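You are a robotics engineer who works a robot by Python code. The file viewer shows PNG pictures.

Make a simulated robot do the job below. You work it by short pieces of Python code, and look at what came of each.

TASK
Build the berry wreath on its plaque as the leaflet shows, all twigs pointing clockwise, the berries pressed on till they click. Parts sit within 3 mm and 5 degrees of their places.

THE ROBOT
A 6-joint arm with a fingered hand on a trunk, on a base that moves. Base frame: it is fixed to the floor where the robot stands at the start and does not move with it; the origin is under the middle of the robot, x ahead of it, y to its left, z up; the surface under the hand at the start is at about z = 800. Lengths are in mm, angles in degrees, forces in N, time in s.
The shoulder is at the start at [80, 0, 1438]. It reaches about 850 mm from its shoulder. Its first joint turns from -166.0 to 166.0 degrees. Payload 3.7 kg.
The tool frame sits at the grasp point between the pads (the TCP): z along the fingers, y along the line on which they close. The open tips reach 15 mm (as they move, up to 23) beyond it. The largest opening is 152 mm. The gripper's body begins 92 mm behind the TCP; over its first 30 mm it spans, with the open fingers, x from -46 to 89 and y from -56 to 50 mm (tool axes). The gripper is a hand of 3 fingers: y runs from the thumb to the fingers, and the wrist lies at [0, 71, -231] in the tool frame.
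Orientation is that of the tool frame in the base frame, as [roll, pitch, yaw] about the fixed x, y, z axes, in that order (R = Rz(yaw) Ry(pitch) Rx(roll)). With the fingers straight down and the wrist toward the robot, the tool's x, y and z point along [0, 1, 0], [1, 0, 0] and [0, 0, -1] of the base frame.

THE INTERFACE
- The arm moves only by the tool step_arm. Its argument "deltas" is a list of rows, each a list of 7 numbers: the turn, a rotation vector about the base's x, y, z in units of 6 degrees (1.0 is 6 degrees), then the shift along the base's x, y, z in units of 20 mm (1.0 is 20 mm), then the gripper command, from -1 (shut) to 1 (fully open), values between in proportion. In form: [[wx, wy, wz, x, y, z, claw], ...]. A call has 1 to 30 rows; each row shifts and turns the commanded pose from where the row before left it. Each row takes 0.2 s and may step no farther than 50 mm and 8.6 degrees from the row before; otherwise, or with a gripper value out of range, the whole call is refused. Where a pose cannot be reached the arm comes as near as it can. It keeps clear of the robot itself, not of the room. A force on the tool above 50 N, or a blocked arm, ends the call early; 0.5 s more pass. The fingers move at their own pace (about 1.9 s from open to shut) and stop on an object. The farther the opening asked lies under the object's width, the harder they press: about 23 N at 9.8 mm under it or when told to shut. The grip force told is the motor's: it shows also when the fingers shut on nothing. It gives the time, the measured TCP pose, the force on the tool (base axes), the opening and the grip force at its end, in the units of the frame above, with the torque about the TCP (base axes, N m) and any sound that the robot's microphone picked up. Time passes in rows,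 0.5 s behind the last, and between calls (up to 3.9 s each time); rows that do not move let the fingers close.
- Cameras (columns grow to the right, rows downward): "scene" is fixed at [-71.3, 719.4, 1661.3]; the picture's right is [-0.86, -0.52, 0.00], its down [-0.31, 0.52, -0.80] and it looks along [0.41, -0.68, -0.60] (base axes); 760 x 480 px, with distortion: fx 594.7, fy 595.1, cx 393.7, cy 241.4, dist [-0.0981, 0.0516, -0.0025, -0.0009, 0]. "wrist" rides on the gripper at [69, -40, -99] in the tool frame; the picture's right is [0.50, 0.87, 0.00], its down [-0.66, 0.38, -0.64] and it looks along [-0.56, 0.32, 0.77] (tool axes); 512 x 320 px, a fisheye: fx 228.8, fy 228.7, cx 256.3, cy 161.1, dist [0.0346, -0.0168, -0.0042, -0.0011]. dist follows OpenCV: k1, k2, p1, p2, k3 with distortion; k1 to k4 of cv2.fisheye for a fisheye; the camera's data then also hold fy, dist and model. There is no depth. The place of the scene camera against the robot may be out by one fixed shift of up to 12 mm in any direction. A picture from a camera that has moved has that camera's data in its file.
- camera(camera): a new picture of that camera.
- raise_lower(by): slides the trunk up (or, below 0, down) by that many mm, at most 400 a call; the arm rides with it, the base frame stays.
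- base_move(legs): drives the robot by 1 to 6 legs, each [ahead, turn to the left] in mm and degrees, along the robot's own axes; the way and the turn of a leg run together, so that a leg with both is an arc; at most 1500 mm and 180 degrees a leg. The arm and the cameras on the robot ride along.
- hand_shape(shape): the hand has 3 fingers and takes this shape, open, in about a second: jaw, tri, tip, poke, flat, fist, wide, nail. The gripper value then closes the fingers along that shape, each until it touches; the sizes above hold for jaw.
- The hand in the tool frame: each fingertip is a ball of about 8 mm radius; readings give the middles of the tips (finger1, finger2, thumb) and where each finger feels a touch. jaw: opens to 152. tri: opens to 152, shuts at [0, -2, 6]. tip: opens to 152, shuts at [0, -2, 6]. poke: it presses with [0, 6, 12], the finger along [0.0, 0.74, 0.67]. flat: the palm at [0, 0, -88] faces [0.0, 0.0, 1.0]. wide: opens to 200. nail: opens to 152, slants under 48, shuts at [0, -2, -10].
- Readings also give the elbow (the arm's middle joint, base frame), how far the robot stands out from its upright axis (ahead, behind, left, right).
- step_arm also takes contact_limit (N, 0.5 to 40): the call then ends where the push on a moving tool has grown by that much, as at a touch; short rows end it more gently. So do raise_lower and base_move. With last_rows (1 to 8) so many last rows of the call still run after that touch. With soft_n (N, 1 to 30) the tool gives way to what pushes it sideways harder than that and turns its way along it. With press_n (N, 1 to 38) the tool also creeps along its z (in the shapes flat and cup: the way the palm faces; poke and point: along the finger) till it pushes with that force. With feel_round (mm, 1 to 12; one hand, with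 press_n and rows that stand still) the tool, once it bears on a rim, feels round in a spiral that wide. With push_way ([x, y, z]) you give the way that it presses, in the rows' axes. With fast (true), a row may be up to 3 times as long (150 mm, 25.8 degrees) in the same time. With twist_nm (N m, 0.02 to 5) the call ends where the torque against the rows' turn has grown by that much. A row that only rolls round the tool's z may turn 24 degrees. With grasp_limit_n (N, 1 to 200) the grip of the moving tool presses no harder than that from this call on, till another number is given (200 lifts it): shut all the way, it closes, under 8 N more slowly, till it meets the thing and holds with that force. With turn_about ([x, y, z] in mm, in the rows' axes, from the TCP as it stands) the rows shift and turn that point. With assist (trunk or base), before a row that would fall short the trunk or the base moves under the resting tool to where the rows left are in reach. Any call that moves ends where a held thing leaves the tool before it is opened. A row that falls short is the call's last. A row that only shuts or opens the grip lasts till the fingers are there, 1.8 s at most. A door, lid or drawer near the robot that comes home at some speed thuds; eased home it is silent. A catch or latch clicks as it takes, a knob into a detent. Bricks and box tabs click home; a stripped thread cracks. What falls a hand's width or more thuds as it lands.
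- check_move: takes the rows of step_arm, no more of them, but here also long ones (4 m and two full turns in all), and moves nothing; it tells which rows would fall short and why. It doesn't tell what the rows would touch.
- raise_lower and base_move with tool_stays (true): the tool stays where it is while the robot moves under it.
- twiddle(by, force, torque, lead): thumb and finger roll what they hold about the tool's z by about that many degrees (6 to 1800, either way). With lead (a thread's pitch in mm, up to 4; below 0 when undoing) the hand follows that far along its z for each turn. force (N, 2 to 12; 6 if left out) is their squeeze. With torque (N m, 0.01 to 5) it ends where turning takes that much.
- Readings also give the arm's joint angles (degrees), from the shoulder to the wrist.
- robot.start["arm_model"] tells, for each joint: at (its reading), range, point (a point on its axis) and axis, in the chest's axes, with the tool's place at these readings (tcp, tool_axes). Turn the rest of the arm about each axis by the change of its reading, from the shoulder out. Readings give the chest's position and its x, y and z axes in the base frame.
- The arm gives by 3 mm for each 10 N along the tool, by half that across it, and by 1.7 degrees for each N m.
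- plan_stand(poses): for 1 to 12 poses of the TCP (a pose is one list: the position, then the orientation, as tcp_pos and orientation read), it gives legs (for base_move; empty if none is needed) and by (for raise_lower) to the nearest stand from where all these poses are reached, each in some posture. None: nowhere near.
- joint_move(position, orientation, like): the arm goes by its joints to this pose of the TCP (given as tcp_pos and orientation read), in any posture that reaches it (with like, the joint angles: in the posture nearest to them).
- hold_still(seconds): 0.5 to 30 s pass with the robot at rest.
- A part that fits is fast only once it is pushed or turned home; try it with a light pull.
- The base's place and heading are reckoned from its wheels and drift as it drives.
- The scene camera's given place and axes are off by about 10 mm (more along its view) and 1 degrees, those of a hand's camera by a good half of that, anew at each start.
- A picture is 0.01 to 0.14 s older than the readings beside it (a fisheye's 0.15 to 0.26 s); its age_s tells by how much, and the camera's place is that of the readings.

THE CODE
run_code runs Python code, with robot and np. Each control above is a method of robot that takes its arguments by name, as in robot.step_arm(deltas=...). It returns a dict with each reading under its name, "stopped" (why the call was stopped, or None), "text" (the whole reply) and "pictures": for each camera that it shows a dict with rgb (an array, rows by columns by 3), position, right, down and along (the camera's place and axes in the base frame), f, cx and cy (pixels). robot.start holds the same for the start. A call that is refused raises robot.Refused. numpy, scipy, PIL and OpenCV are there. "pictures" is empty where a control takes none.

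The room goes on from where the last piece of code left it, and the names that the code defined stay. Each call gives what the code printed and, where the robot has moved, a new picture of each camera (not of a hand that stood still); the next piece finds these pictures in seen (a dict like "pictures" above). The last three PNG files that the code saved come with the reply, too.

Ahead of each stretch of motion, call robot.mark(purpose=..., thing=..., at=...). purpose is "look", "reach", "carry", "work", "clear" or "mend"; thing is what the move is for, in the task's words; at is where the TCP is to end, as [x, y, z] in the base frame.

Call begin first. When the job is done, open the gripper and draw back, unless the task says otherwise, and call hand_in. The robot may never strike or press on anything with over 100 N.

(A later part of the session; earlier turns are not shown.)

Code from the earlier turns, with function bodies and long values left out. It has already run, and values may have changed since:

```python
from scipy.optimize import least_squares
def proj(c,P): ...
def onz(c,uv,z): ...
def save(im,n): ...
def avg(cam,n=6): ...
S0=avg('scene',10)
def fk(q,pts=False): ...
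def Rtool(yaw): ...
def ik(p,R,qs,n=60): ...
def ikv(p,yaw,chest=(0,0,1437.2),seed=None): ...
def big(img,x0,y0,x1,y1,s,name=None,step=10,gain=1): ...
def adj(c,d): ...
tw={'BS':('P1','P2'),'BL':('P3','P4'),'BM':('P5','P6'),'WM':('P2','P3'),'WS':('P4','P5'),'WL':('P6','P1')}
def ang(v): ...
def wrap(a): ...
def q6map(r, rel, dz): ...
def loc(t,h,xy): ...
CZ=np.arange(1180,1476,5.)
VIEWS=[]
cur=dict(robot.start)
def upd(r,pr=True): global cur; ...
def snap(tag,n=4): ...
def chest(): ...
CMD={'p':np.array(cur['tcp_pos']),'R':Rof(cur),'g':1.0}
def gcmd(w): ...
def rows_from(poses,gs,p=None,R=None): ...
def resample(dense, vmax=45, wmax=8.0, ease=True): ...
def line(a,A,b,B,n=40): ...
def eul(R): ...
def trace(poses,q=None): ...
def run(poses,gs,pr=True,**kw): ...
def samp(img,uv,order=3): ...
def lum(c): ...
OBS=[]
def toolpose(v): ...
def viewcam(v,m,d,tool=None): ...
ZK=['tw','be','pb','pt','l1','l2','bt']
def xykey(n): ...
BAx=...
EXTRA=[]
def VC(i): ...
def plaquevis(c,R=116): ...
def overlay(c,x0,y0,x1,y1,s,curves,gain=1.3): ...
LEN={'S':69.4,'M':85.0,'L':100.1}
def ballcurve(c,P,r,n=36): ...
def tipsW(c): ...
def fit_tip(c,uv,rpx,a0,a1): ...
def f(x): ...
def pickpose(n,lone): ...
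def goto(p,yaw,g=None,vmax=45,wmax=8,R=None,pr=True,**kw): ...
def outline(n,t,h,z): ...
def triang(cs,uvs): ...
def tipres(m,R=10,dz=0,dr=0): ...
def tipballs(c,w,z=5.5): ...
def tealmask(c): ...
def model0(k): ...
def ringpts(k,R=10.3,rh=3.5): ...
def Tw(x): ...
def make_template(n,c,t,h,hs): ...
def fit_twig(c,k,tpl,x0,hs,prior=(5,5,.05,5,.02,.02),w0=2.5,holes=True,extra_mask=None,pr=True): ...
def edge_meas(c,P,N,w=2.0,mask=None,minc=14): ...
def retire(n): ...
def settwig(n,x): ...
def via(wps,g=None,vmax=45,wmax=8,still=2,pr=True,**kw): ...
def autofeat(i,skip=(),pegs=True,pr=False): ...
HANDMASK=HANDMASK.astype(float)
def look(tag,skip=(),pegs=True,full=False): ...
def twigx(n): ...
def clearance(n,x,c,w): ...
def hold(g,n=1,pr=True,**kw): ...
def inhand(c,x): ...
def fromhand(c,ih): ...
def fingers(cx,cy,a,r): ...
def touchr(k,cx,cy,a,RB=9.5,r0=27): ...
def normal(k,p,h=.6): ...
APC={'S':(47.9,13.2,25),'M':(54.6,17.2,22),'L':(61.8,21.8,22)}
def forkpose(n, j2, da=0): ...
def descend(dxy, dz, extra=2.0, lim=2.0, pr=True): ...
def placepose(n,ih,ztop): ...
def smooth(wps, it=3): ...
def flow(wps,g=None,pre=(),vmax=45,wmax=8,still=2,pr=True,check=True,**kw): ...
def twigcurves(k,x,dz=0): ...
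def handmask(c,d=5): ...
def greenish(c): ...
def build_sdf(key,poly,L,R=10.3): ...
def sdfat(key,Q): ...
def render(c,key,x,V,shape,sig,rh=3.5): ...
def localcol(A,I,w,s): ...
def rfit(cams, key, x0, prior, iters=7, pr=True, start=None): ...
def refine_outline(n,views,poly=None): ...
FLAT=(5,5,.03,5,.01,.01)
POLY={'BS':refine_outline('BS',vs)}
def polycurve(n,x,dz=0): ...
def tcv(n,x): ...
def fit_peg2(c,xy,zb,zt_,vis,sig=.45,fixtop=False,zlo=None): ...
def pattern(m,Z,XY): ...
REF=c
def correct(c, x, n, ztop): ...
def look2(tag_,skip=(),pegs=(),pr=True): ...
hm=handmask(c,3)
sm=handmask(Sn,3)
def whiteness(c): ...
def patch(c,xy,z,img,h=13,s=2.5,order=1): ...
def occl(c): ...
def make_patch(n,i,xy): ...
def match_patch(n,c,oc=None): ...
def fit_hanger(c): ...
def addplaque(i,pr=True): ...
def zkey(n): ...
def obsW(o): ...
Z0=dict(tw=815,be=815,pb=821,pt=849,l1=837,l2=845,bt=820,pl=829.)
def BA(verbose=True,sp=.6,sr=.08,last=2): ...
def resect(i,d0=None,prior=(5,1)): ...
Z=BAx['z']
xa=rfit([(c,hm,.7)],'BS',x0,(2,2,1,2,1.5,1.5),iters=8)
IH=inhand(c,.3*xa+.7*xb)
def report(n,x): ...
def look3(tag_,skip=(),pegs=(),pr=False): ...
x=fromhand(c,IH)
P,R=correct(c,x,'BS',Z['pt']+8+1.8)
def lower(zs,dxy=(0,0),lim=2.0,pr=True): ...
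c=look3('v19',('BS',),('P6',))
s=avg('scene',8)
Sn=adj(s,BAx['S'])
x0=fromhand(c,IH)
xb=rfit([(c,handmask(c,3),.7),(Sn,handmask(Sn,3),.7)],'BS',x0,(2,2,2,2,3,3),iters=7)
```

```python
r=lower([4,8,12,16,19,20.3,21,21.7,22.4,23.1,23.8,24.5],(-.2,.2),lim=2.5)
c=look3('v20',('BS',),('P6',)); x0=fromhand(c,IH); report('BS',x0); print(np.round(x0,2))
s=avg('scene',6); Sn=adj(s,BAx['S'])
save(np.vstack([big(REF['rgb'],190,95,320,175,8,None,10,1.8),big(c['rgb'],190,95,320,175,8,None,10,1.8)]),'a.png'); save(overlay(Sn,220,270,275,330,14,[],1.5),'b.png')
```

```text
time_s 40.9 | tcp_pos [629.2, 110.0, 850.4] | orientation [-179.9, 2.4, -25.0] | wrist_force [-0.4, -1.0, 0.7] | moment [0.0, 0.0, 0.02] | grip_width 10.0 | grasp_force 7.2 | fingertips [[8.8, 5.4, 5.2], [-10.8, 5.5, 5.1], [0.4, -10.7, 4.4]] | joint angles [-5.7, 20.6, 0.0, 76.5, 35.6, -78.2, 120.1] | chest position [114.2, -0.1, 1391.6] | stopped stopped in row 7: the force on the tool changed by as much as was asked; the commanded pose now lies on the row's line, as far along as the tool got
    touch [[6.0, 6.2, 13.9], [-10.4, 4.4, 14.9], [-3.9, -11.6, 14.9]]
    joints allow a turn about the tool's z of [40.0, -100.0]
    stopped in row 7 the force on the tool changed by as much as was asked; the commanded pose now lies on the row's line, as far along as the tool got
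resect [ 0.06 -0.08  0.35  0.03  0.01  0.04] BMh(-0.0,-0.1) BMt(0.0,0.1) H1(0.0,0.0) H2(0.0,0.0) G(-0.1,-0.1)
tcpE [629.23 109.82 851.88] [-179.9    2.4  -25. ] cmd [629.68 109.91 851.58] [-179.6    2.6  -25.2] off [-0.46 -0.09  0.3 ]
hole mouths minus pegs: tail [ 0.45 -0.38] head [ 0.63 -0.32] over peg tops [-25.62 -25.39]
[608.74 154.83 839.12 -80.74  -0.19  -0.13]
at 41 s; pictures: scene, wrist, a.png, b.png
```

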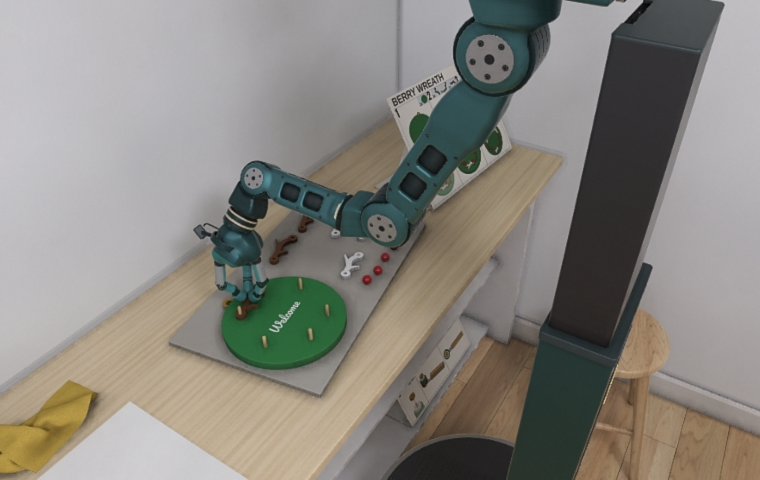

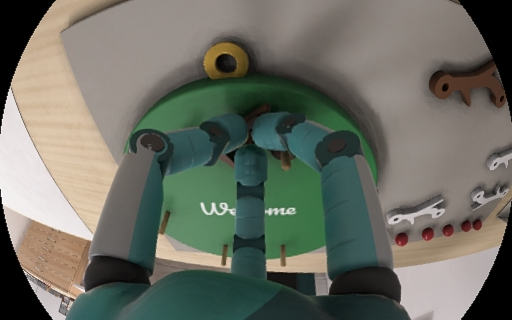

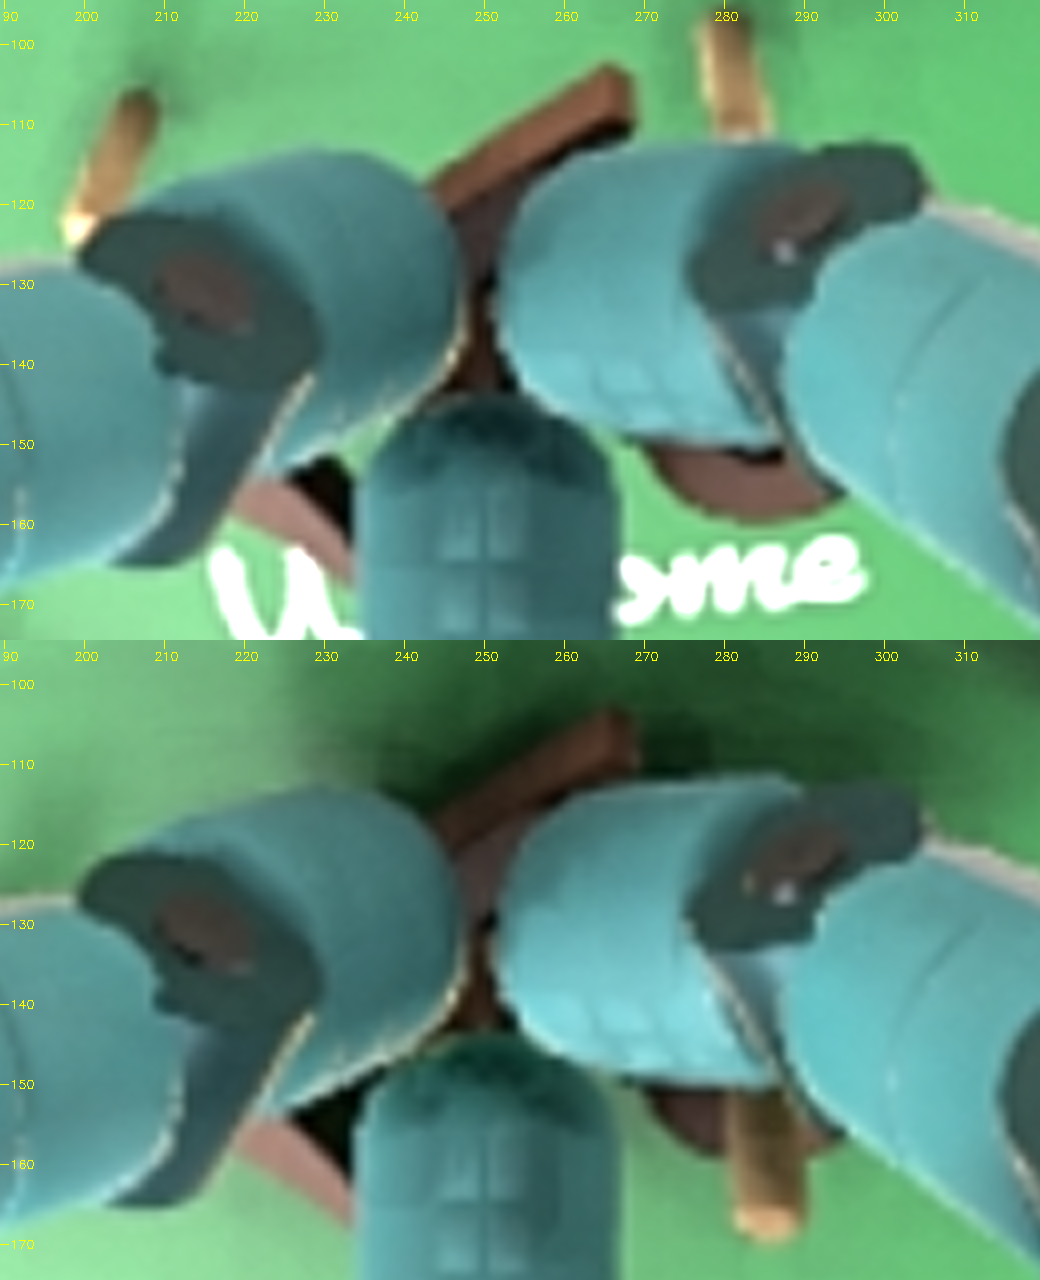

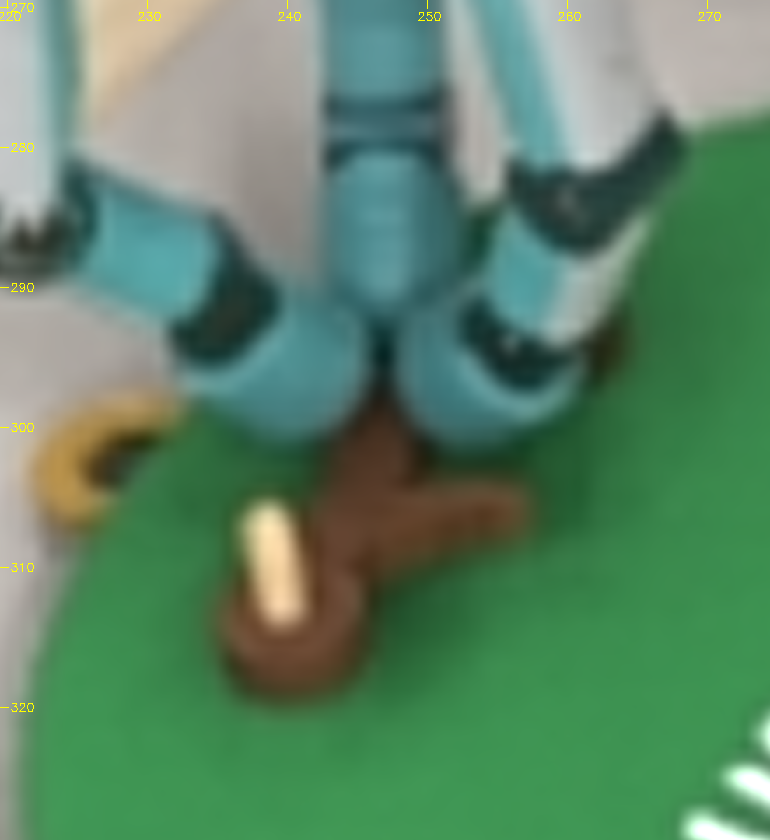

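```python
SH=np.array([194.,0.]); XY=BAx['xy']
def okrange(p,yaw,zs,m0=2):
    d=p[:2]-SH; r=np.linalg.norm(d); rel=yaw-ang(d); m=np.full(len(CZ),99.)
    for z in zs:
        b,q6,q7,p1=q6map(r,rel,z-CZ); m=np.minimum.reduce([m,(b-10)/3,q6+115,172-np.abs(q7)])
    i=m.argmax(); g=CZ[m>=m0]
    return 'r %3d rel %4d q7 %4d best %4.1f@%d %s'%(r,wrap(rel),q7[i],m[i],CZ[i],(int(g[0]),int(g[-1])) if len(g) else None)
for n in ('BL','BM','WL','WM','WS'):
    a,b=tw[n]; cx,cy,aa=APC[n[1]]; t0=ang(XY[n+'h']-XY[n+'t']); t1=ang(XY[b]-XY[a]); p0=loc(XY[n+'t'],XY[n+'h'],(cx,cy)); p1=loc(XY[a],XY[b],(cx,cy))
    for j2 in range(3):
        d=aa+120*j2+150; print(n,j2,np.round(p0),round(wrap(t0+d)),okrange(p0,t0+d,(827,845)),'|',np.round(p1),round(wrap(t1+d)),okrange(p1,t1+d,(851 if n[0]=='B' else 859,885)))
```

```text
BL 0 [ 732. -214.] 91 r 579 rel  112 q7  -23 best -3.7@1265 None | [494.  28.] -29 r 301 rel  -34 q7  116 best 26.4@1425 (1290, 1475)
BL 1 [ 732. -214.] -149 r 579 rel -127 q7 -144 best 15.2@1180 (1180, 1350) | [494.  28.] 91 r 301 rel   85 q7    4 best -15.1@1475 None
BL 2 [ 732. -214.] -29 r 579 rel   -7 q7  100 best  6.5@1180 (1180, 1230) | [494.  28.] -149 r 301 rel -154 q7 -106 best 24.4@1445 (1315, 1475)
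BM 0 [706. -80.] 91 r 517 rel  100 q7   -9 best -3.7@1275 None | [481. 181.] -143 r 339 rel -175 q7  -86 best 18.0@1470 (1375, 1475)
BM 1 [706. -80.] -149 r 517 rel -139 q7 -133 best 19.5@1225 (1180, 1425) | [481. 181.] -23 r 339 rel  -55 q7  142 best 29.1@1370 (1240, 1475)
BM 2 [706. -80.] -29 r 517 rel  -19 q7  113 best 15.5@1255 (1180, 1390) | [481. 181.] 97 r 339 rel   64 q7   25 best -9.0@1475 None
WL 0 [ 651. -237.] 91 r 514 rel  118 q7  -27 best -3.7@1265 None | [580. 189.] 151 r 430 rel  125 q7  -33 best -0.2@1440 None
WL 1 [ 651. -237.] -149 r 514 rel -121 q7 -150 best 21.3@1230 (1180, 1445) | [580. 189.] -89 r 430 rel -114 q7 -150 best 21.9@1400 (1180, 1475)
WL 2 [ 651. -237.] -29 r 514 rel   -1 q7   92 best 11.0@1285 (1215, 1360) | [580. 189.] 31 r 430 rel    5 q7   81 best 12.8@1425 (1360, 1475)
WM 0 [ 547. -233.] -93 r 422 rel  -59 q7  147 best 24.8@1325 (1180, 1475) | [593.  36.] 37 r 400 rel   31 q7   52 best  6.8@1475 (1450, 1475)
WM 1 [ 547. -233.] 27 r 422 rel   60 q7   27 best  1.3@1415 None | [593.  36.] 157 r 400 rel  151 q7  -56 best  7.9@1470 (1445, 1475)
WM 2 [ 547. -233.] 147 r 422 rel -179 q7  -85 best 14.7@1390 (1305, 1475) | [593.  36.] -83 r 400 rel  -88 q7  177 best -5.1@1475 None
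WS 0 [ 536. -116.] 94 r 361 rel  112 q7  -19 best  3.7@1475 (1470, 1475) | [445. 108.] -86 r 273 rel -109 q7 -149 best 22.6@1475 (1245, 1475)
WS 1 [ 536. -116.] -146 r 361 rel -127 q7 -140 best 28.6@1330 (1195, 1475) | [445. 108.] 34 r 273 rel   10 q7   73 best  6.6@1475 (1450, 1475)
WS 2 [ 536. -116.] -26 r 361 rel   -7 q7   89 best 18.8@1420 (1315, 1475) | [445. 108.] 154 r 273 rel  130 q7  -41 best -10.1@1475 None
at 41 s; pictures: none, as the robot has not moved
```

```python
S2=adj(S0,BAx['S'])
print(np.round(onz(VC(2),[(352,10),(353,60),(352,130),(350,180),(346,225),(362,10),(363,60),(362,130)],807)))
print(np.round(onz(VC(1),[(447,3),(360,132),(300,186),(265,213)],807)))
print(np.round(onz(S2,[(0,392),(200,255),(390,118),(0,384),(200,248)],807)))
save(np.hstack([big(VIEWS[2]['rgb'],300,0,420,260,4,None,20,1.2),big(S0['rgb'],170,170,300,300,8,None,20,1.2)]),'a.png')
c=VC(20); Sn=adj(s,BAx['S']); cp=c['position']
save(overlay(Sn,175,200,275,280,10,[(ballcurve(Sn,cp,r),(255,0,0)) for r in (15,25)]),'b.png')
```

```text
[[ 854. -201.  807.]
 [ 850. -266.  807.]
 [ 847. -390.  807.]
 [ 848. -542.  807.]
 [ 850. -813.  807.]
 [ 867. -204.  807.]
 [ 865. -270.  807.]
 [ 866. -400.  807.]]
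[[ 857.   16.  807.]
 [ 887. -271.  807.]
 [ 873. -441.  807.]
 [ 858. -560.  807.]]
[[ 864.  517.  807.]
 [ 844.   38.  807.]
 [ 842. -799.  807.]
 [ 882.  506.  807.]
 [ 863.   19.  807.]]
at 41 s; pictures: a.png, b.png
```

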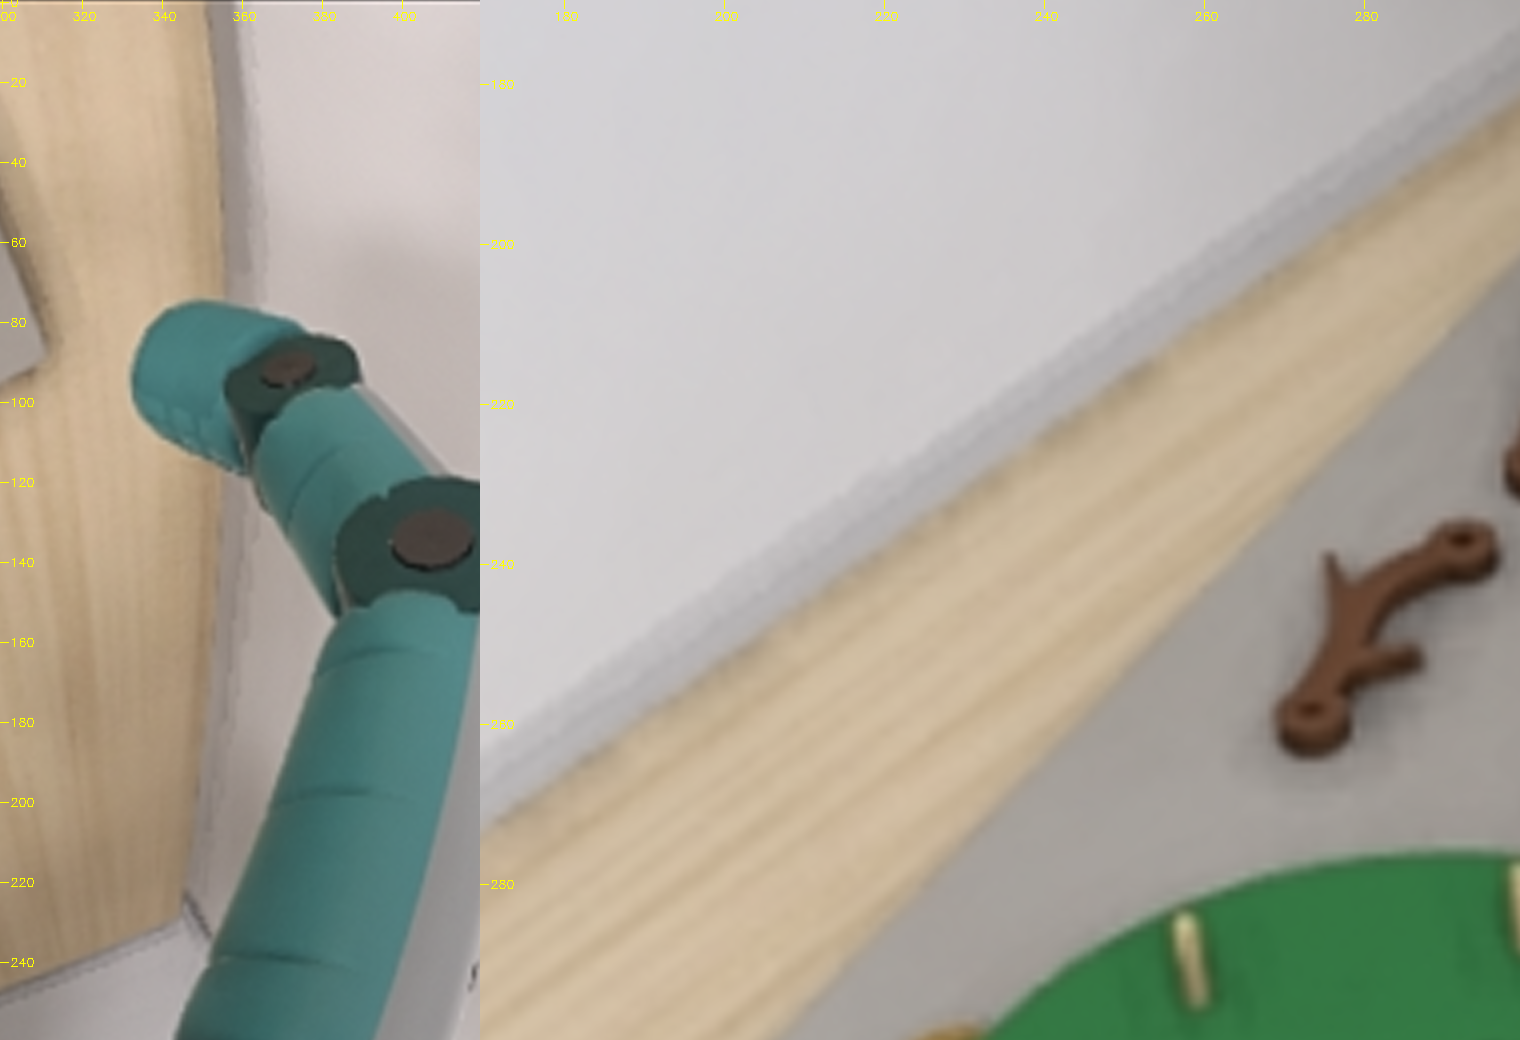

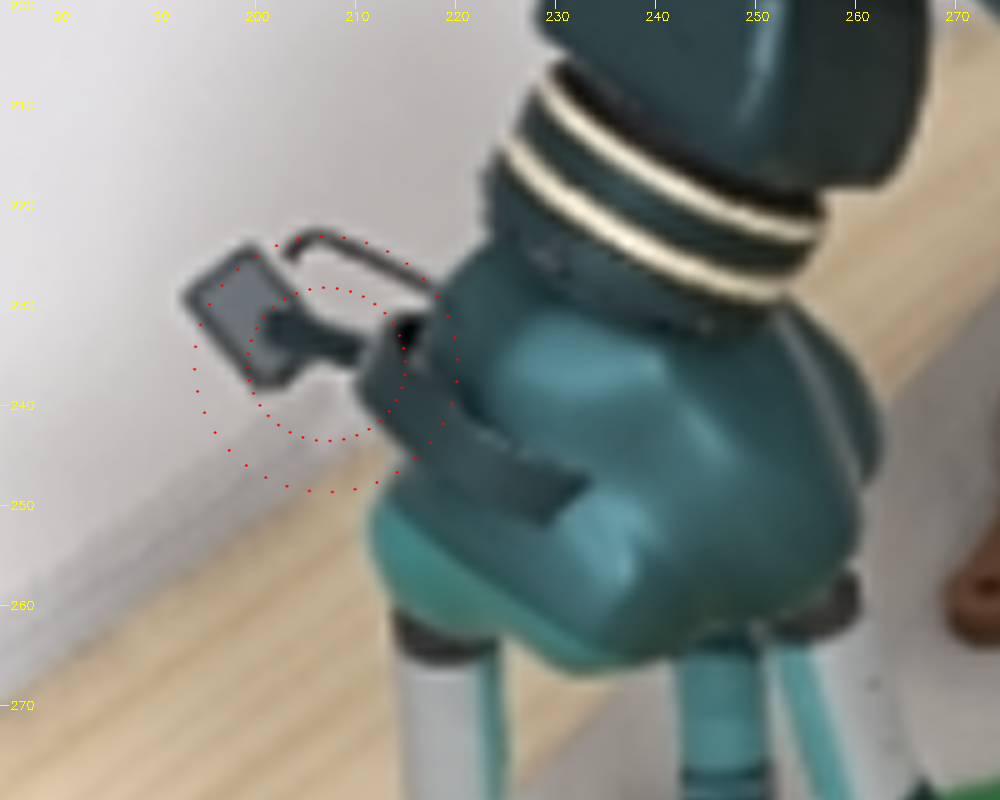

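```python
robot.mark(purpose='work',thing='short brown twig',at=[629,110,850])
p0=CMD['p'].copy(); R=CMD['R']
r=run([(p0+[0,0,-.8],R),(p0+[0,0,-1.6],R),(p0+[0,0,-1.6],R),(p0+[0,0,-1.6],R)],-1)
c=look3('v21',('BS',))
robot.mark(purpose='clear',thing='short brown twig',at=[629,110,895])
r=run([(p0+[0,0,0],R),(p0+[0,0,1],R),(p0+[0,0,2],R),(p0+[0,0,10],R),(p0+[0,0,25],R),(p0+[0,0,42],R),(p0+[0,0,48],R),(p0+[0,0,48],R)],gcmd(30))
c=look3('v22',('BS',),('P3','P4','P5','P6'))
xs=np.r_[XY['P1'],838.6,ang(XY['P2']-XY['P1']),0,0]
x=rfit([(c,handmask(c,3),.7)],'BS',xs,(2,2,2,2,.01,.01)); report('BS',x)
s=avg('scene',6); Sn=adj(s,BAx['S'])
save(overlay(c,150,60,350,190,6,tcv('BS',x),1.5),'a.png'); save(overlay(Sn,215,270,285,330,14,[],1.5),'b.png')
```

```text
time_s 41.9 | tcp_pos [629.2, 110.0, 850.2] | orientation [-179.6, 2.7, -24.9] | wrist_force [0.5, 0.5, 2.9] | moment [-0.05, -0.02, -0.02] | grip_width 10.0 | grasp_force 6.8 | fingertips [[8.8, 5.4, 5.2], [-10.7, 6.2, 6.4], [0.4, -10.7, 4.4]] | joint angles [-5.5, 20.7, 0.0, 76.2, 36.1, -78.2, 119.9] | chest position [113.8, -0.2, 1391.6] | stopped None
    mean force [-0.23, -0.49, 2.19]
    touch [[5.8, 4.9, 14.4], [-10.2, 4.6, 15.3], [-4.4, -12.1, 14.4]]
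    joints allow a turn about the tool's z of [40.0, -100.0]
resect [ 0.21 -0.49  0.98 -0.17 -0.16 -0.06] BMt(0.1,0.1) H1(0.1,-0.1) H2(-0.0,-0.1) G(-0.3,-0.0)
tcpE [629.3  109.65 851.91] [-179.7    2.5  -25. ] cmd [629.68 109.91 849.98] [-179.6    2.6  -25.2] off [-0.38 -0.26  1.93]
time_s 43.5 | tcp_pos [629.6, 110.9, 900.7] | orientation [-179.5, 2.7, -24.9] | wrist_force [-0.1, -0.2, 0.0] | moment [0.05, 0.01, 0.02] | grip_width 30.0 | grasp_force 0.0 | fingertips [[20.1, 12.2, 5.9], [-20.5, 11.9, 5.2], [-0.3, -23.6, 5.8]] | joint angles [-5.5, 21.5, 0.0, 85.6, 35.4, -86.5, 125.9] | chest position [114.3, 0.0, 1391.6] | stopped None
    joints allow a turn about the tool's z of [40.0, -60.0]
resect [-0.37 -0.52 -5.78  0.01 -0.   -0.04] BMh(-0.0,0.0) BMt(-0.0,0.0) H1(0.1,-0.1) H2(0.0,-0.0) G(0.0,0.1) P5(-0.0,-0.1) P5T(-0.1,0.4) P6(0.1,-0.4) P6T(-0.1,0.2)
tcpE [629.12 110.49 894.95] [-179.6    2.8  -25. ] cmd [629.68 109.91 899.58] [-179.6    2.6  -25.2] off [-0.56  0.59 -4.64]
rfit [609.01 154.81 838.81 -80.77  -0.     0.  ] sd [0.09 0.03 0.14 0.05 0.01 0.01] head [620.1   86.55 838.81] sd [0.08 0.03 0.14] [(1164, 5.5)] last 0.04
hole mouths minus pegs: tail [ 0.73 -0.38] head [ 0.88 -0.32] over peg tops [-25.92 -25.92]
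at 44 s; pictures: scene, wrist, a.png, b.png
```

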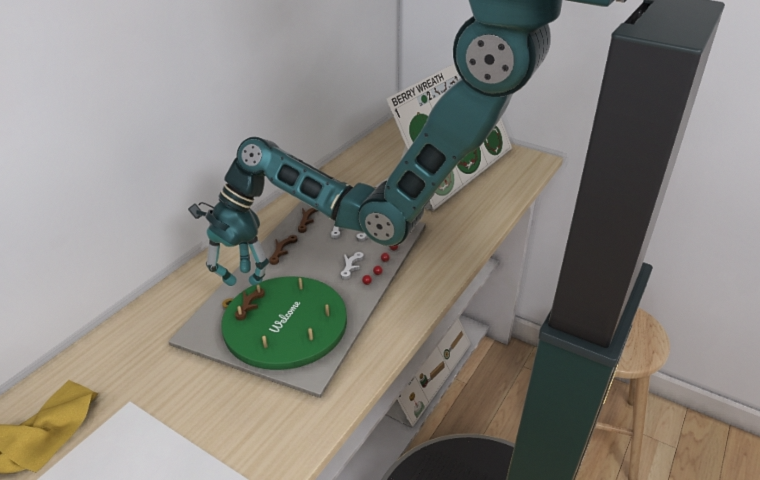

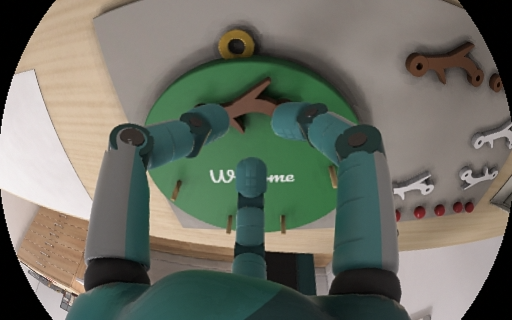

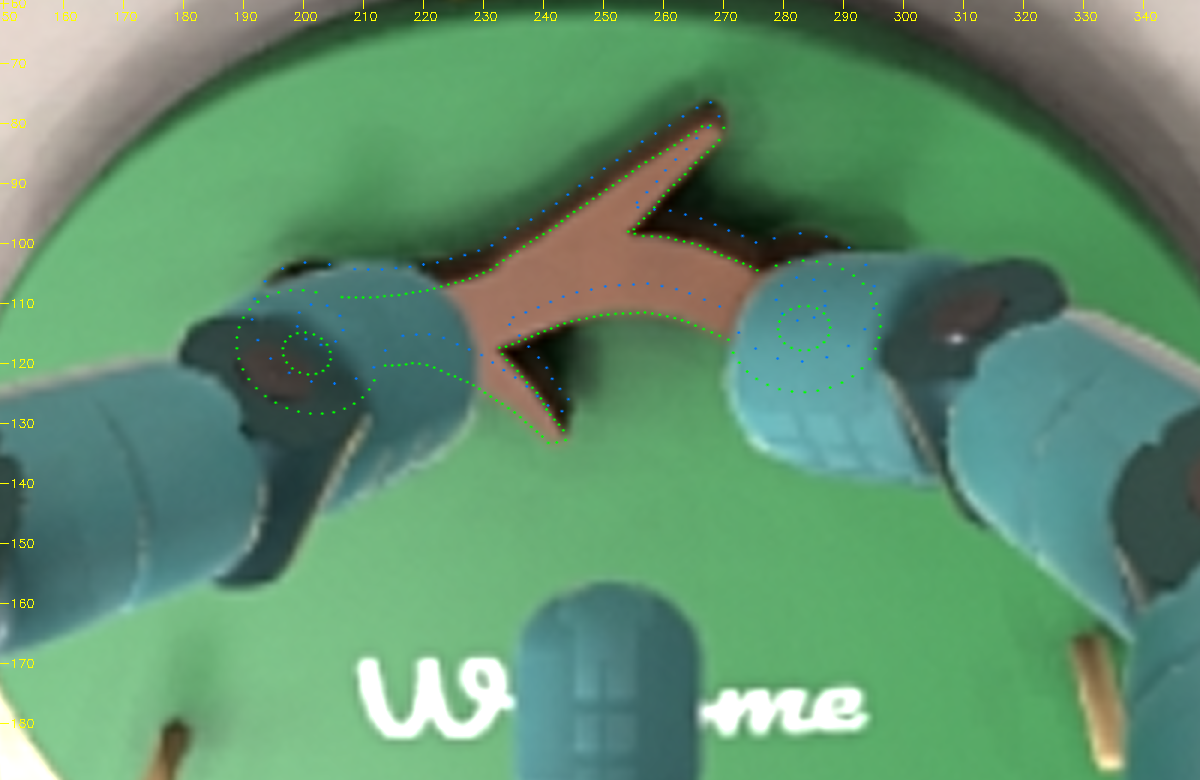

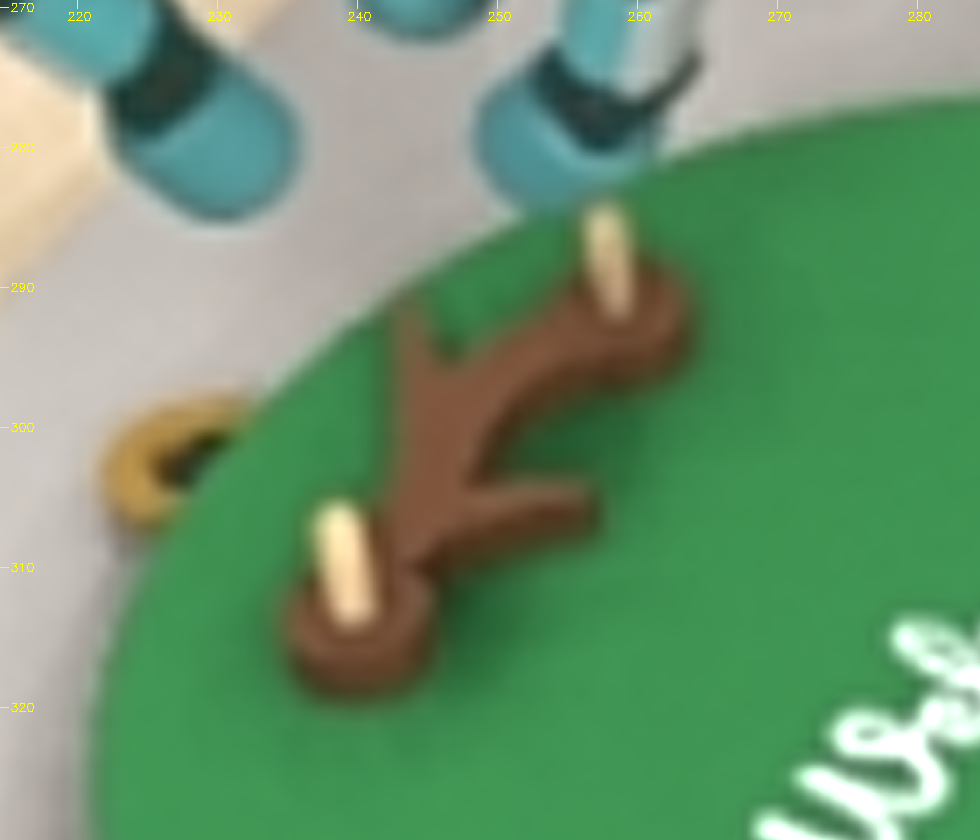

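```python
VIEWS[-1]['loose']=12
for k in ('BSt','BSh'): BAx['xy'].pop(k,None)
PLACED=['BS']
def qnow(): return np.array(cur['joint angles'],float)
def jflow(wps,g=None,pre=(),vmax=45,wmax=8,still=2,pr=True,lift6=2.0,dry=False,ground=872,**kw):
    # joint-wise swing through the given poses (p, yaw or R), with smoothed corners
    st=pre[-1] if len(pre) else (CMD['p'],CMD['R']); ch=chest()
    qs=[ik(st[0]-ch,st[1],qnow())[0]]; P=[st]
    for p,Q in wps:
        Q=Rtool(Q) if np.isscalar(Q) else Q; p=np.array(p,float)
        q,e=ikv(p,ang(Q[:,0]),ch); q,e=ik(p-ch,Q,q)
        if e>.5: print('ik',np.round(p),np.round(q),e)
        qs.append(q); P.append((p,Q))
    Q=list(qs)
    for k in range(3):
        new=[Q[0]]
        for a,b in zip(Q[:-1],Q[1:]): new+=[a*.75+b*.25,a*.25+b*.75]
        Q=new+[Q[-1]]
    Q=np.concatenate([np.linspace(a,b,6,endpoint=False) for a,b in zip(Q[:-1],Q[1:])]+[Q[-1][None]])
    dense=[]; s_=np.r_[0,np.cumsum(np.abs(np.diff(Q,axis=0)).max(1))]; s_/=s_[-1]
    e0=P[0][0]-fk(Q[0])[0]-ch; e1=P[-1][0]-fk(Q[-1])[0]-ch
    for q,f in zip(Q,s_):
        p,R=fk(q); dense.append((p+ch+e0*(1-f)+e1*f,R))
    dense[0]=P[0]; dense[-1]=P[-1]
    ps=list(pre)+resample(dense,vmax,wmax); ps+=[ps[-1]]*still
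    g=CMD['g'] if g is None else g; gs=[g]*len(ps) if np.isscalar(g) else g(len(ps))
    camx=max((p+R@np.array([96,-55,-120]))[0] for p,R in ps)
    print('rows',len(ps),'min z',round(min(p[2] for p,R in ps[len(pre):]),1),'max tilt',round(max(np.degrees(np.arccos(min(1,-R[2,2]))) for p,R in ps),1),'camera x',round(camx),'q end',np.round(qs[-1]))
    if dry: return ps
    out=None
    for k in range(0,len(ps),30):
        t=robot.check_move(deltas=rows_from(ps[k:k+30],gs[k:k+30]))['text']
        if not t.startswith('every'): print(t); trace(ps[k:k+30]); return None
        out=run(ps[k:k+30],gs[k:k+30],pr,**kw)
        if out['stopped']: break
    return out
def trunk(by,pr=True,**kw):
    z0=cur['chest position'][2]; r=upd(robot.raise_lower(by=by,**kw),pr)
    if not kw.get('tool_stays'): CMD['p']=CMD['p']+[0,0,by if not r['stopped'] else r['chest position'][2]-z0]
    return r
p,yaw=forkpose('BL',2); print(p,yaw)
robot.mark(purpose='reach',thing='long brown twig',at=[p[0],p[1],828])
r=jflow([((706,-204,1068),yaw)],still=0)
if r is not None and not r['stopped']:
    r=trunk(-190)
    c=look3('v23',(),(),True); VIEWS[-1]['loose']=5
```

```text
[ 731.84745127 -214.49009925] -28.834819948365066
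rows 10 min z 908.1 max tilt 2.5 camera x 826 q end [  29.   54.    0.   61.   43. -109.  107.]
time_s 46.0 | tcp_pos [707.0, -203.6, 1068.7] | orientation [179.8, 0.3, -28.9] | wrist_force [-0.8, -0.7, -0.4] | moment [0.04, 0.01, 0.01] | grip_width 30.0 | grasp_force 0.1 | fingertips [[20.1, 12.2, 5.9], [-20.5, 11.9, 5.2], [-0.3, -23.6, 5.8]] | joint angles [29.1, 54.2, 0.0, 61.1, 42.8, -109.4, 106.8] | chest position [114.3, -0.2, 1391.6] | stopped None
    joints allow a turn about the tool's z of [70.0, -10.0]
time_s 48.7 | tcp_pos [706.5, -204.2, 879.6] | orientation [179.7, 0.3, -28.9] | wrist_force [0.3, 0.4, 0.9] | moment [-0.01, -0.03, 0.01] | grip_width 30.0 | grasp_force 0.2 | fingertips [[20.1, 12.2, 5.9], [-20.5, 11.9, 5.2], [-0.3, -23.6, 5.8]] | joint angles [29.0, 54.2, 0.0, 61.1, 42.8, -109.4, 106.9] | chest position [113.3, -1.8, 1202.3] | stopped None
features ['BLh', 'BMh', 'WLh', 'WMt', 'WSh']
23 []
resect [ 0.4  -1.08 -0.11 -0.01  0.    0.01] BLh(0.0,-0.0) BMh(0.0,-0.0) WLh(-0.2,0.2) WMt(0.1,-0.0) WSh(0.0,0.1)
tcpE [ 706.57 -205.31  880.05] [179.8   0.2 -28.9] cmd [ 706. -204.  878.] [180.    0.  -28.8] off [ 0.57 -1.31  2.05]
at 49 s; pictures: scene, wrist
```

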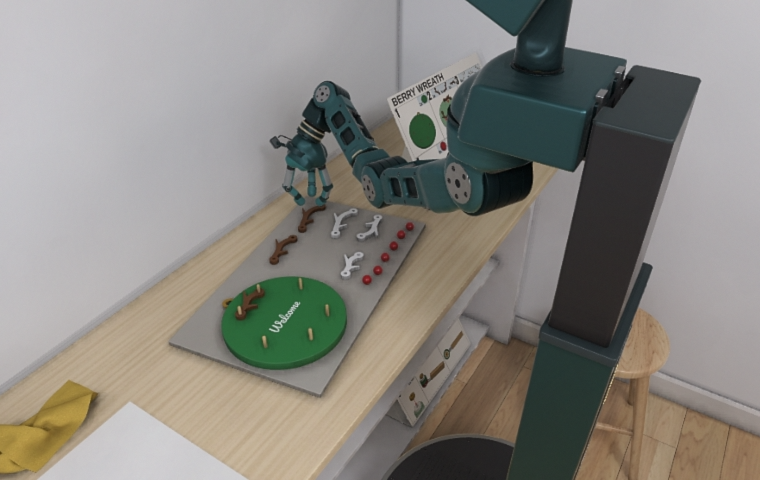

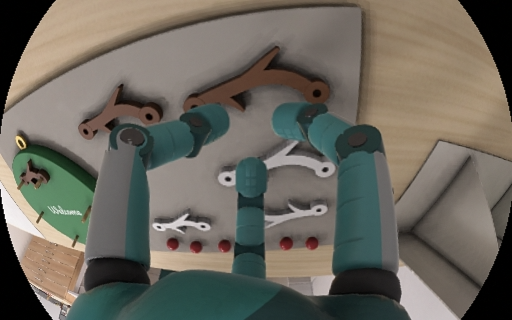

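```python
def build_model(n,vis,show=None):
    k=n[1]; x0=twigx(n); vs=[(VC(i),x0) for i in vis]
    POLY[n]=refine_outline(n,vs); build_sdf(n,POLY[n],LEN[k])
    POLY[n]=refine_outline(n,vs,POLY[n]); build_sdf(n,POLY[n],LEN[k])
    out=[]
    for c,_ in vs: out.append(rfit([(c,np.maximum(handmask(c,5),HANDMASK),.7)],n,x0,FLAT,iters=5))
    print('BA',np.round(x0,2),np.round(BAx['xy'][n+'h'],2)); return out
def showtw(c,n,x,name=None,s=7,gain=1.5,extra=(),pad=14):
    uv=proj(c,polycurve(n,x)); lo=np.floor(uv.min(0)-pad).astype(int); hi=np.ceil(uv.max(0)+pad).astype(int)
    im=overlay(c,lo[0],lo[1],hi[0],hi[1],s,tcv(n,x)+list(extra),gain)
    if name: save(im,name)
    return im
XY=BAx['xy']
xs=build_model('BL',(2,3,6,23))
showtw(VC(23),'BL',xs[-1],'a.png')
c=VC(23); OFF=np.array([.3,-1.,.3])
p,yaw=forkpose('BL',2)
P=np.r_[p,841.5]-OFF
ps=resample(line(CMD['p'],CMD['R'],P,Rtool(yaw)),10,4); ps+=[ps[-1]]*2
print(robot.check_move(deltas=rows_from(ps+[(P-[0,0,15],Rtool(yaw))],[CMD['g']]*(len(ps)+1)))['text'])
r=run(ps,CMD['g'],contact_limit=6)
c=look3('v24',('BL',))
x=rfit([(c,handmask(c,5),.7)],'BL',twigx('BL'),FLAT); clearance('BL',x,c,30)
showtw(c,'BL',x,'b.png')
```

```text
rfit [ 700.5  -156.7   820.57  -80.93   -0.      0.  ] sd [0.03 0.03 0.03 0.03 0.01 0.01] head [ 716.25 -255.37  820.57] sd [0.04 0.03 0.03] [(1761, 6.1)] last 0.0
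rfit [ 700.41 -156.51  820.58  -80.81   -0.      0.  ] sd [0.04 0.04 0.03 0.04 0.01 0.01] head [ 716.37 -255.15  820.59] sd [0.05 0.04 0.03] [(1820, 7.3)] last 0.02
rfit [ 700.55 -156.51  820.59  -80.84   -0.01    0.  ] sd [0.03 0.04 0.03 0.03 0.01 0.01] head [ 716.45 -255.16  820.6 ] sd [0.04 0.04 0.03] [(2108, 6.2)] last 0.03
rfit [ 700.72 -156.95  820.57  -80.92   -0.      0.  ] sd [0.03 0.02 0.03 0.02 0.01 0.01] head [ 716.48 -255.62  820.57] sd [0.03 0.02 0.03] [(2108, 5.4)] last 0.0
BA [ 700.48 -156.95  820.56  -80.83    0.      0.  ] [ 716.4 -255.6]
every row is in reach
fingertips at the last pose, as now bent (base frame): [[743.0, -234.0, 821.0], [708.0, -215.0, 821.0], [743.0, -194.0, 821.0]]
time_s 51.1 | tcp_pos [731.8, -212.7, 842.7] | orientation [179.7, 0.3, -28.9] | wrist_force [-0.6, -0.2, -0.7] | moment [0.0, 0.0, 0.02] | grip_width 30.0 | grasp_force 0.0 | fingertips [[20.1, 12.2, 5.9], [-20.5, 11.9, 5.2], [-0.3, -23.6, 5.8]] | joint angles [28.5, 59.6, 0.0, 41.0, 40.3, -98.1, 97.2] | chest position [113.5, -1.9, 1202.2] | stopped None
    mean force [0.44, 0.25, -0.64]
    joints allow a turn about the tool's z of [70.0, -10.0]
resect [ 0.02 -0.44 -0.26  0.02 -0.01  0.04] WLt(0.0,0.0) WLh(0.0,-0.2) BMt(0.0,0.0)
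tcpE [ 732.11 -214.25  842.33] [179.8   0.3 -28.9] cmd [ 731.55 -213.49  841.2 ] [180.    0.  -28.8] off [ 0.56 -0.76  1.13]
rfit [ 700.48 -157.02  820.57  -80.95   -0.     -0.  ] sd [0.04 0.03 0.03 0.03 0.01 0.01] head [ 716.2  -255.69  820.57] sd [0.04 0.02 0.03] [(1542, 5.6)] last 0.0
clearance f1,f2,thumb [3.4, 4.2, 5.0] centre [61.5 22.2 21.8]
at 51 s; pictures: scene, wrist, a.png, b.png
```

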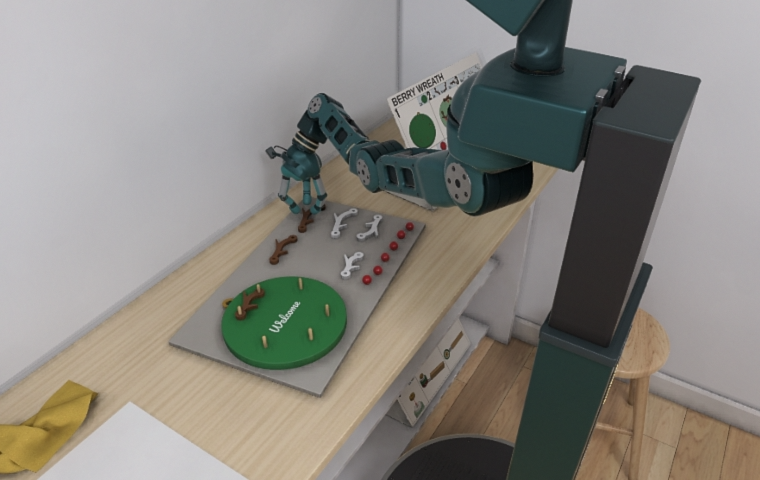

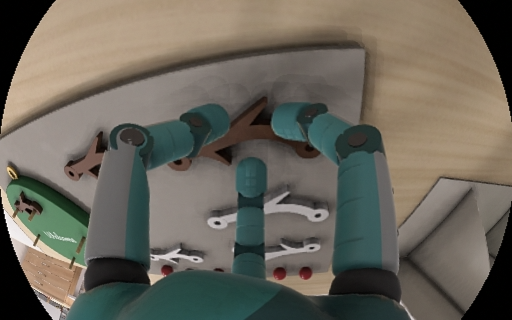

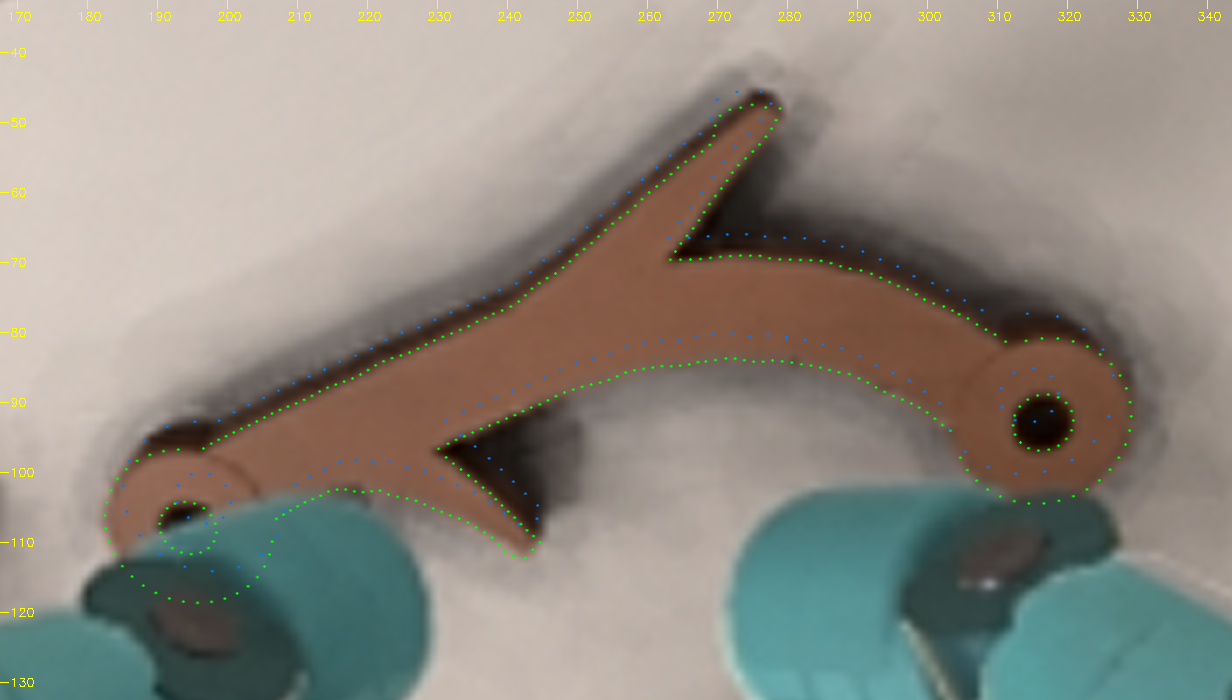

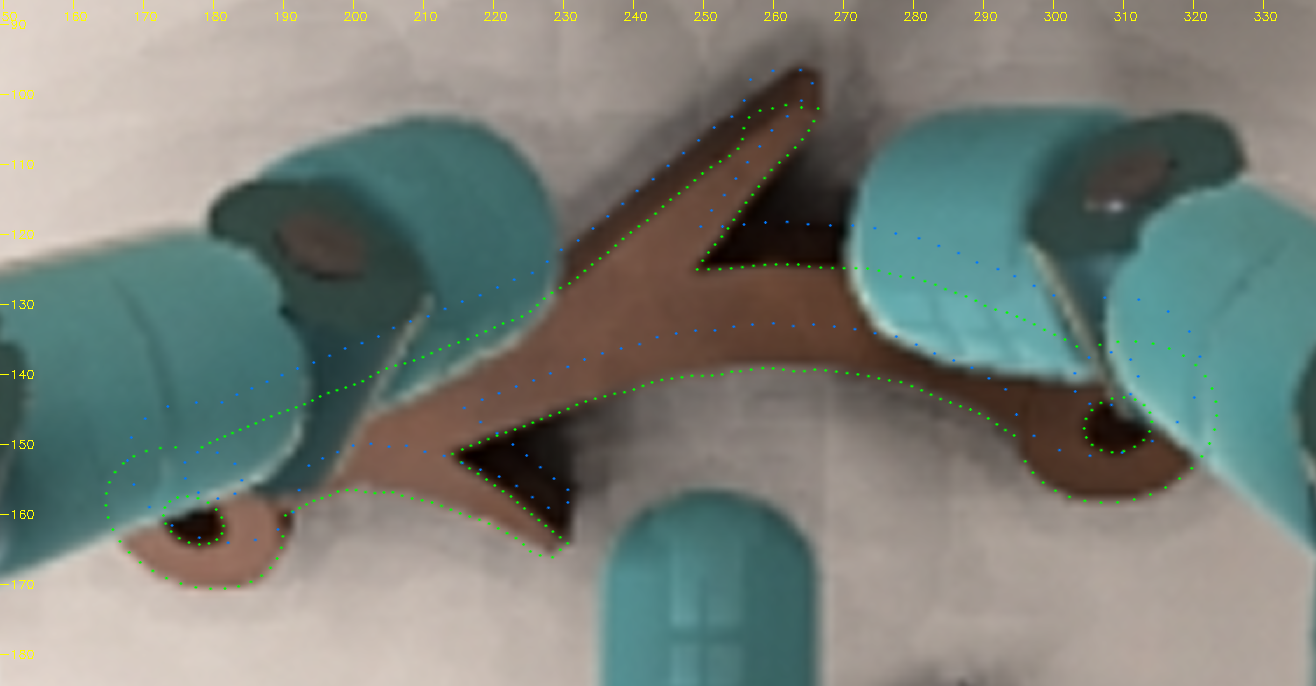

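```python
Q=POLY['BL'].copy(); m=(Q[:,0]>62)&(Q[:,0]<72.5)&(Q[:,1]-Q[:,0]*0.7>-11.5); print(np.round(Q[(Q[:,1]>30)],1).tolist())
x24=x.copy(); settwig_keep=True
p,yaw=forkpose('BL',2); OFF=c['tcpE']-CMD['p']
r=descend(p-c['tcpE'][:2],c['tcpE'][2]-827.9,extra=.8)
c=look3('v25',('BL',)); x=rfit([(c,handmask(c,5),.7)],'BL',x24,FLAT); clearance('BL',x,c,30)
if np.linalg.norm(x[:2]-x24[:2])<1.5 and r['tcp_pos'][2]<830:
    retire('BL'); settwig('BL',x)
    r=hold(-1.0,5,grasp_limit_n=7)
    c=look3('v26',('BL',)); x=rfit([(c,handmask(c,5),.7)],'BL',x,FLAT,iters=10)
showtw(c,'BL',x,'b.png')
```

```text
[[58.5, 30.6], [59.3, 31.2], [60.2, 31.8], [61.0, 32.3], [61.8, 32.9], [62.6, 33.5], [63.5, 34.0], [64.4, 34.5], [65.3, 34.9], [66.1, 35.6], [66.7, 36.5], [66.9, 37.6], [67.6, 38.5], [68.6, 39.1], [69.7, 39.1], [70.9, 39.3], [72.3, 38.9], [73.7, 38.6], [73.2, 37.4], [72.6, 36.5], [71.9, 35.8], [71.2, 35.0], [70.4, 34.3], [69.6, 33.7], [68.8, 33.0], [68.1, 32.3], [67.4, 31.5], [66.8, 30.7]]
time_s 53.1 | tcp_pos [731.4, -214.9, 827.4] | orientation [179.9, 0.0, -28.8] | wrist_force [0.6, -0.2, 1.7] | moment [0.0, -0.04, -0.04] | grip_width 30.0 | grasp_force 0.1 | fingertips [[20.1, 12.2, 5.9], [-20.5, 11.9, 5.2], [-0.3, -23.6, 5.8]] | joint angles [28.6, 59.2, 0.0, 38.8, 40.1, -96.0, 95.4] | chest position [113.4, -1.8, 1202.2] | stopped None
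    touch [[20.1, 9.9, 15.9], None, None]
    joints allow a turn about the tool's z of [70.0, -10.0]
resect [-0.36  0.52  0.65  0.02  0.02 -0.01] WLt(0.0,0.2) WLh(-0.1,-0.1) BMt(-0.0,-0.0)
tcpE [ 731.67 -213.76  828.42] [179.8   0.1 -28.8] cmd [ 731.28 -213.73  826.02] [180.    0.  -28.8] off [ 0.38 -0.03  2.4 ]
rfit [ 700.5  -157.    820.59  -80.95   -0.     -0.  ] sd [0.03 0.02 0.03 0.02 0.01 0.01] head [ 716.22 -255.67  820.59] sd [0.03 0.02 0.03] [(2068, 5.2)] last 0.0
clearance f1,f2,thumb [3.2, 4.4, 5.0] centre [61.  21.9  7.8]
time_s 54.6 | tcp_pos [731.5, -214.0, 829.3] | orientation [179.7, 0.0, -28.8] | wrist_force [1.4, -0.3, 3.5] | moment [0.0, -0.03, 0.05] | grip_width 15.7 | grasp_force 6.7 | fingertips [[10.2, 5.9, 4.9], [-15.6, 9.1, 5.3], [0.3, -15.0, 6.1]] | joint angles [28.6, 59.3, 0.0, 38.8, 40.1, -96.0, 95.4] | chest position [113.2, -2.0, 1202.2] | stopped None
    mean force [0.95, -0.86, 3.04]
    touch [[7.5, 6.6, 8.0], [-11.0, 6.3, 8.5], [-1.4, -10.1, 8.4]]
    joints allow a turn about the tool's z of [70.0, -10.0]
resect [ 0.55 -0.02 -0.8  -0.03 -0.01 -0.03] WLt(0.0,0.0) WLh(-0.0,0.0) BMt(0.0,-0.0)
tcpE [ 731.82 -214.52  828.93] [179.8   0.1 -28.9] cmd [ 731.28 -213.73  826.02] [180.    0.  -28.8] off [ 0.54 -0.79  2.91]
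rfit [ 701.52 -156.81  820.59  -82.76   -0.     -0.  ] sd [0.05 0.03 0.03 0.04 0.01 0.01] head [ 714.12 -255.93  820.6 ] sd [0.05 0.03 0.03] [(1112, 5.4)] last 0.01
at 55 s; pictures: scene, wrist, b.png
```

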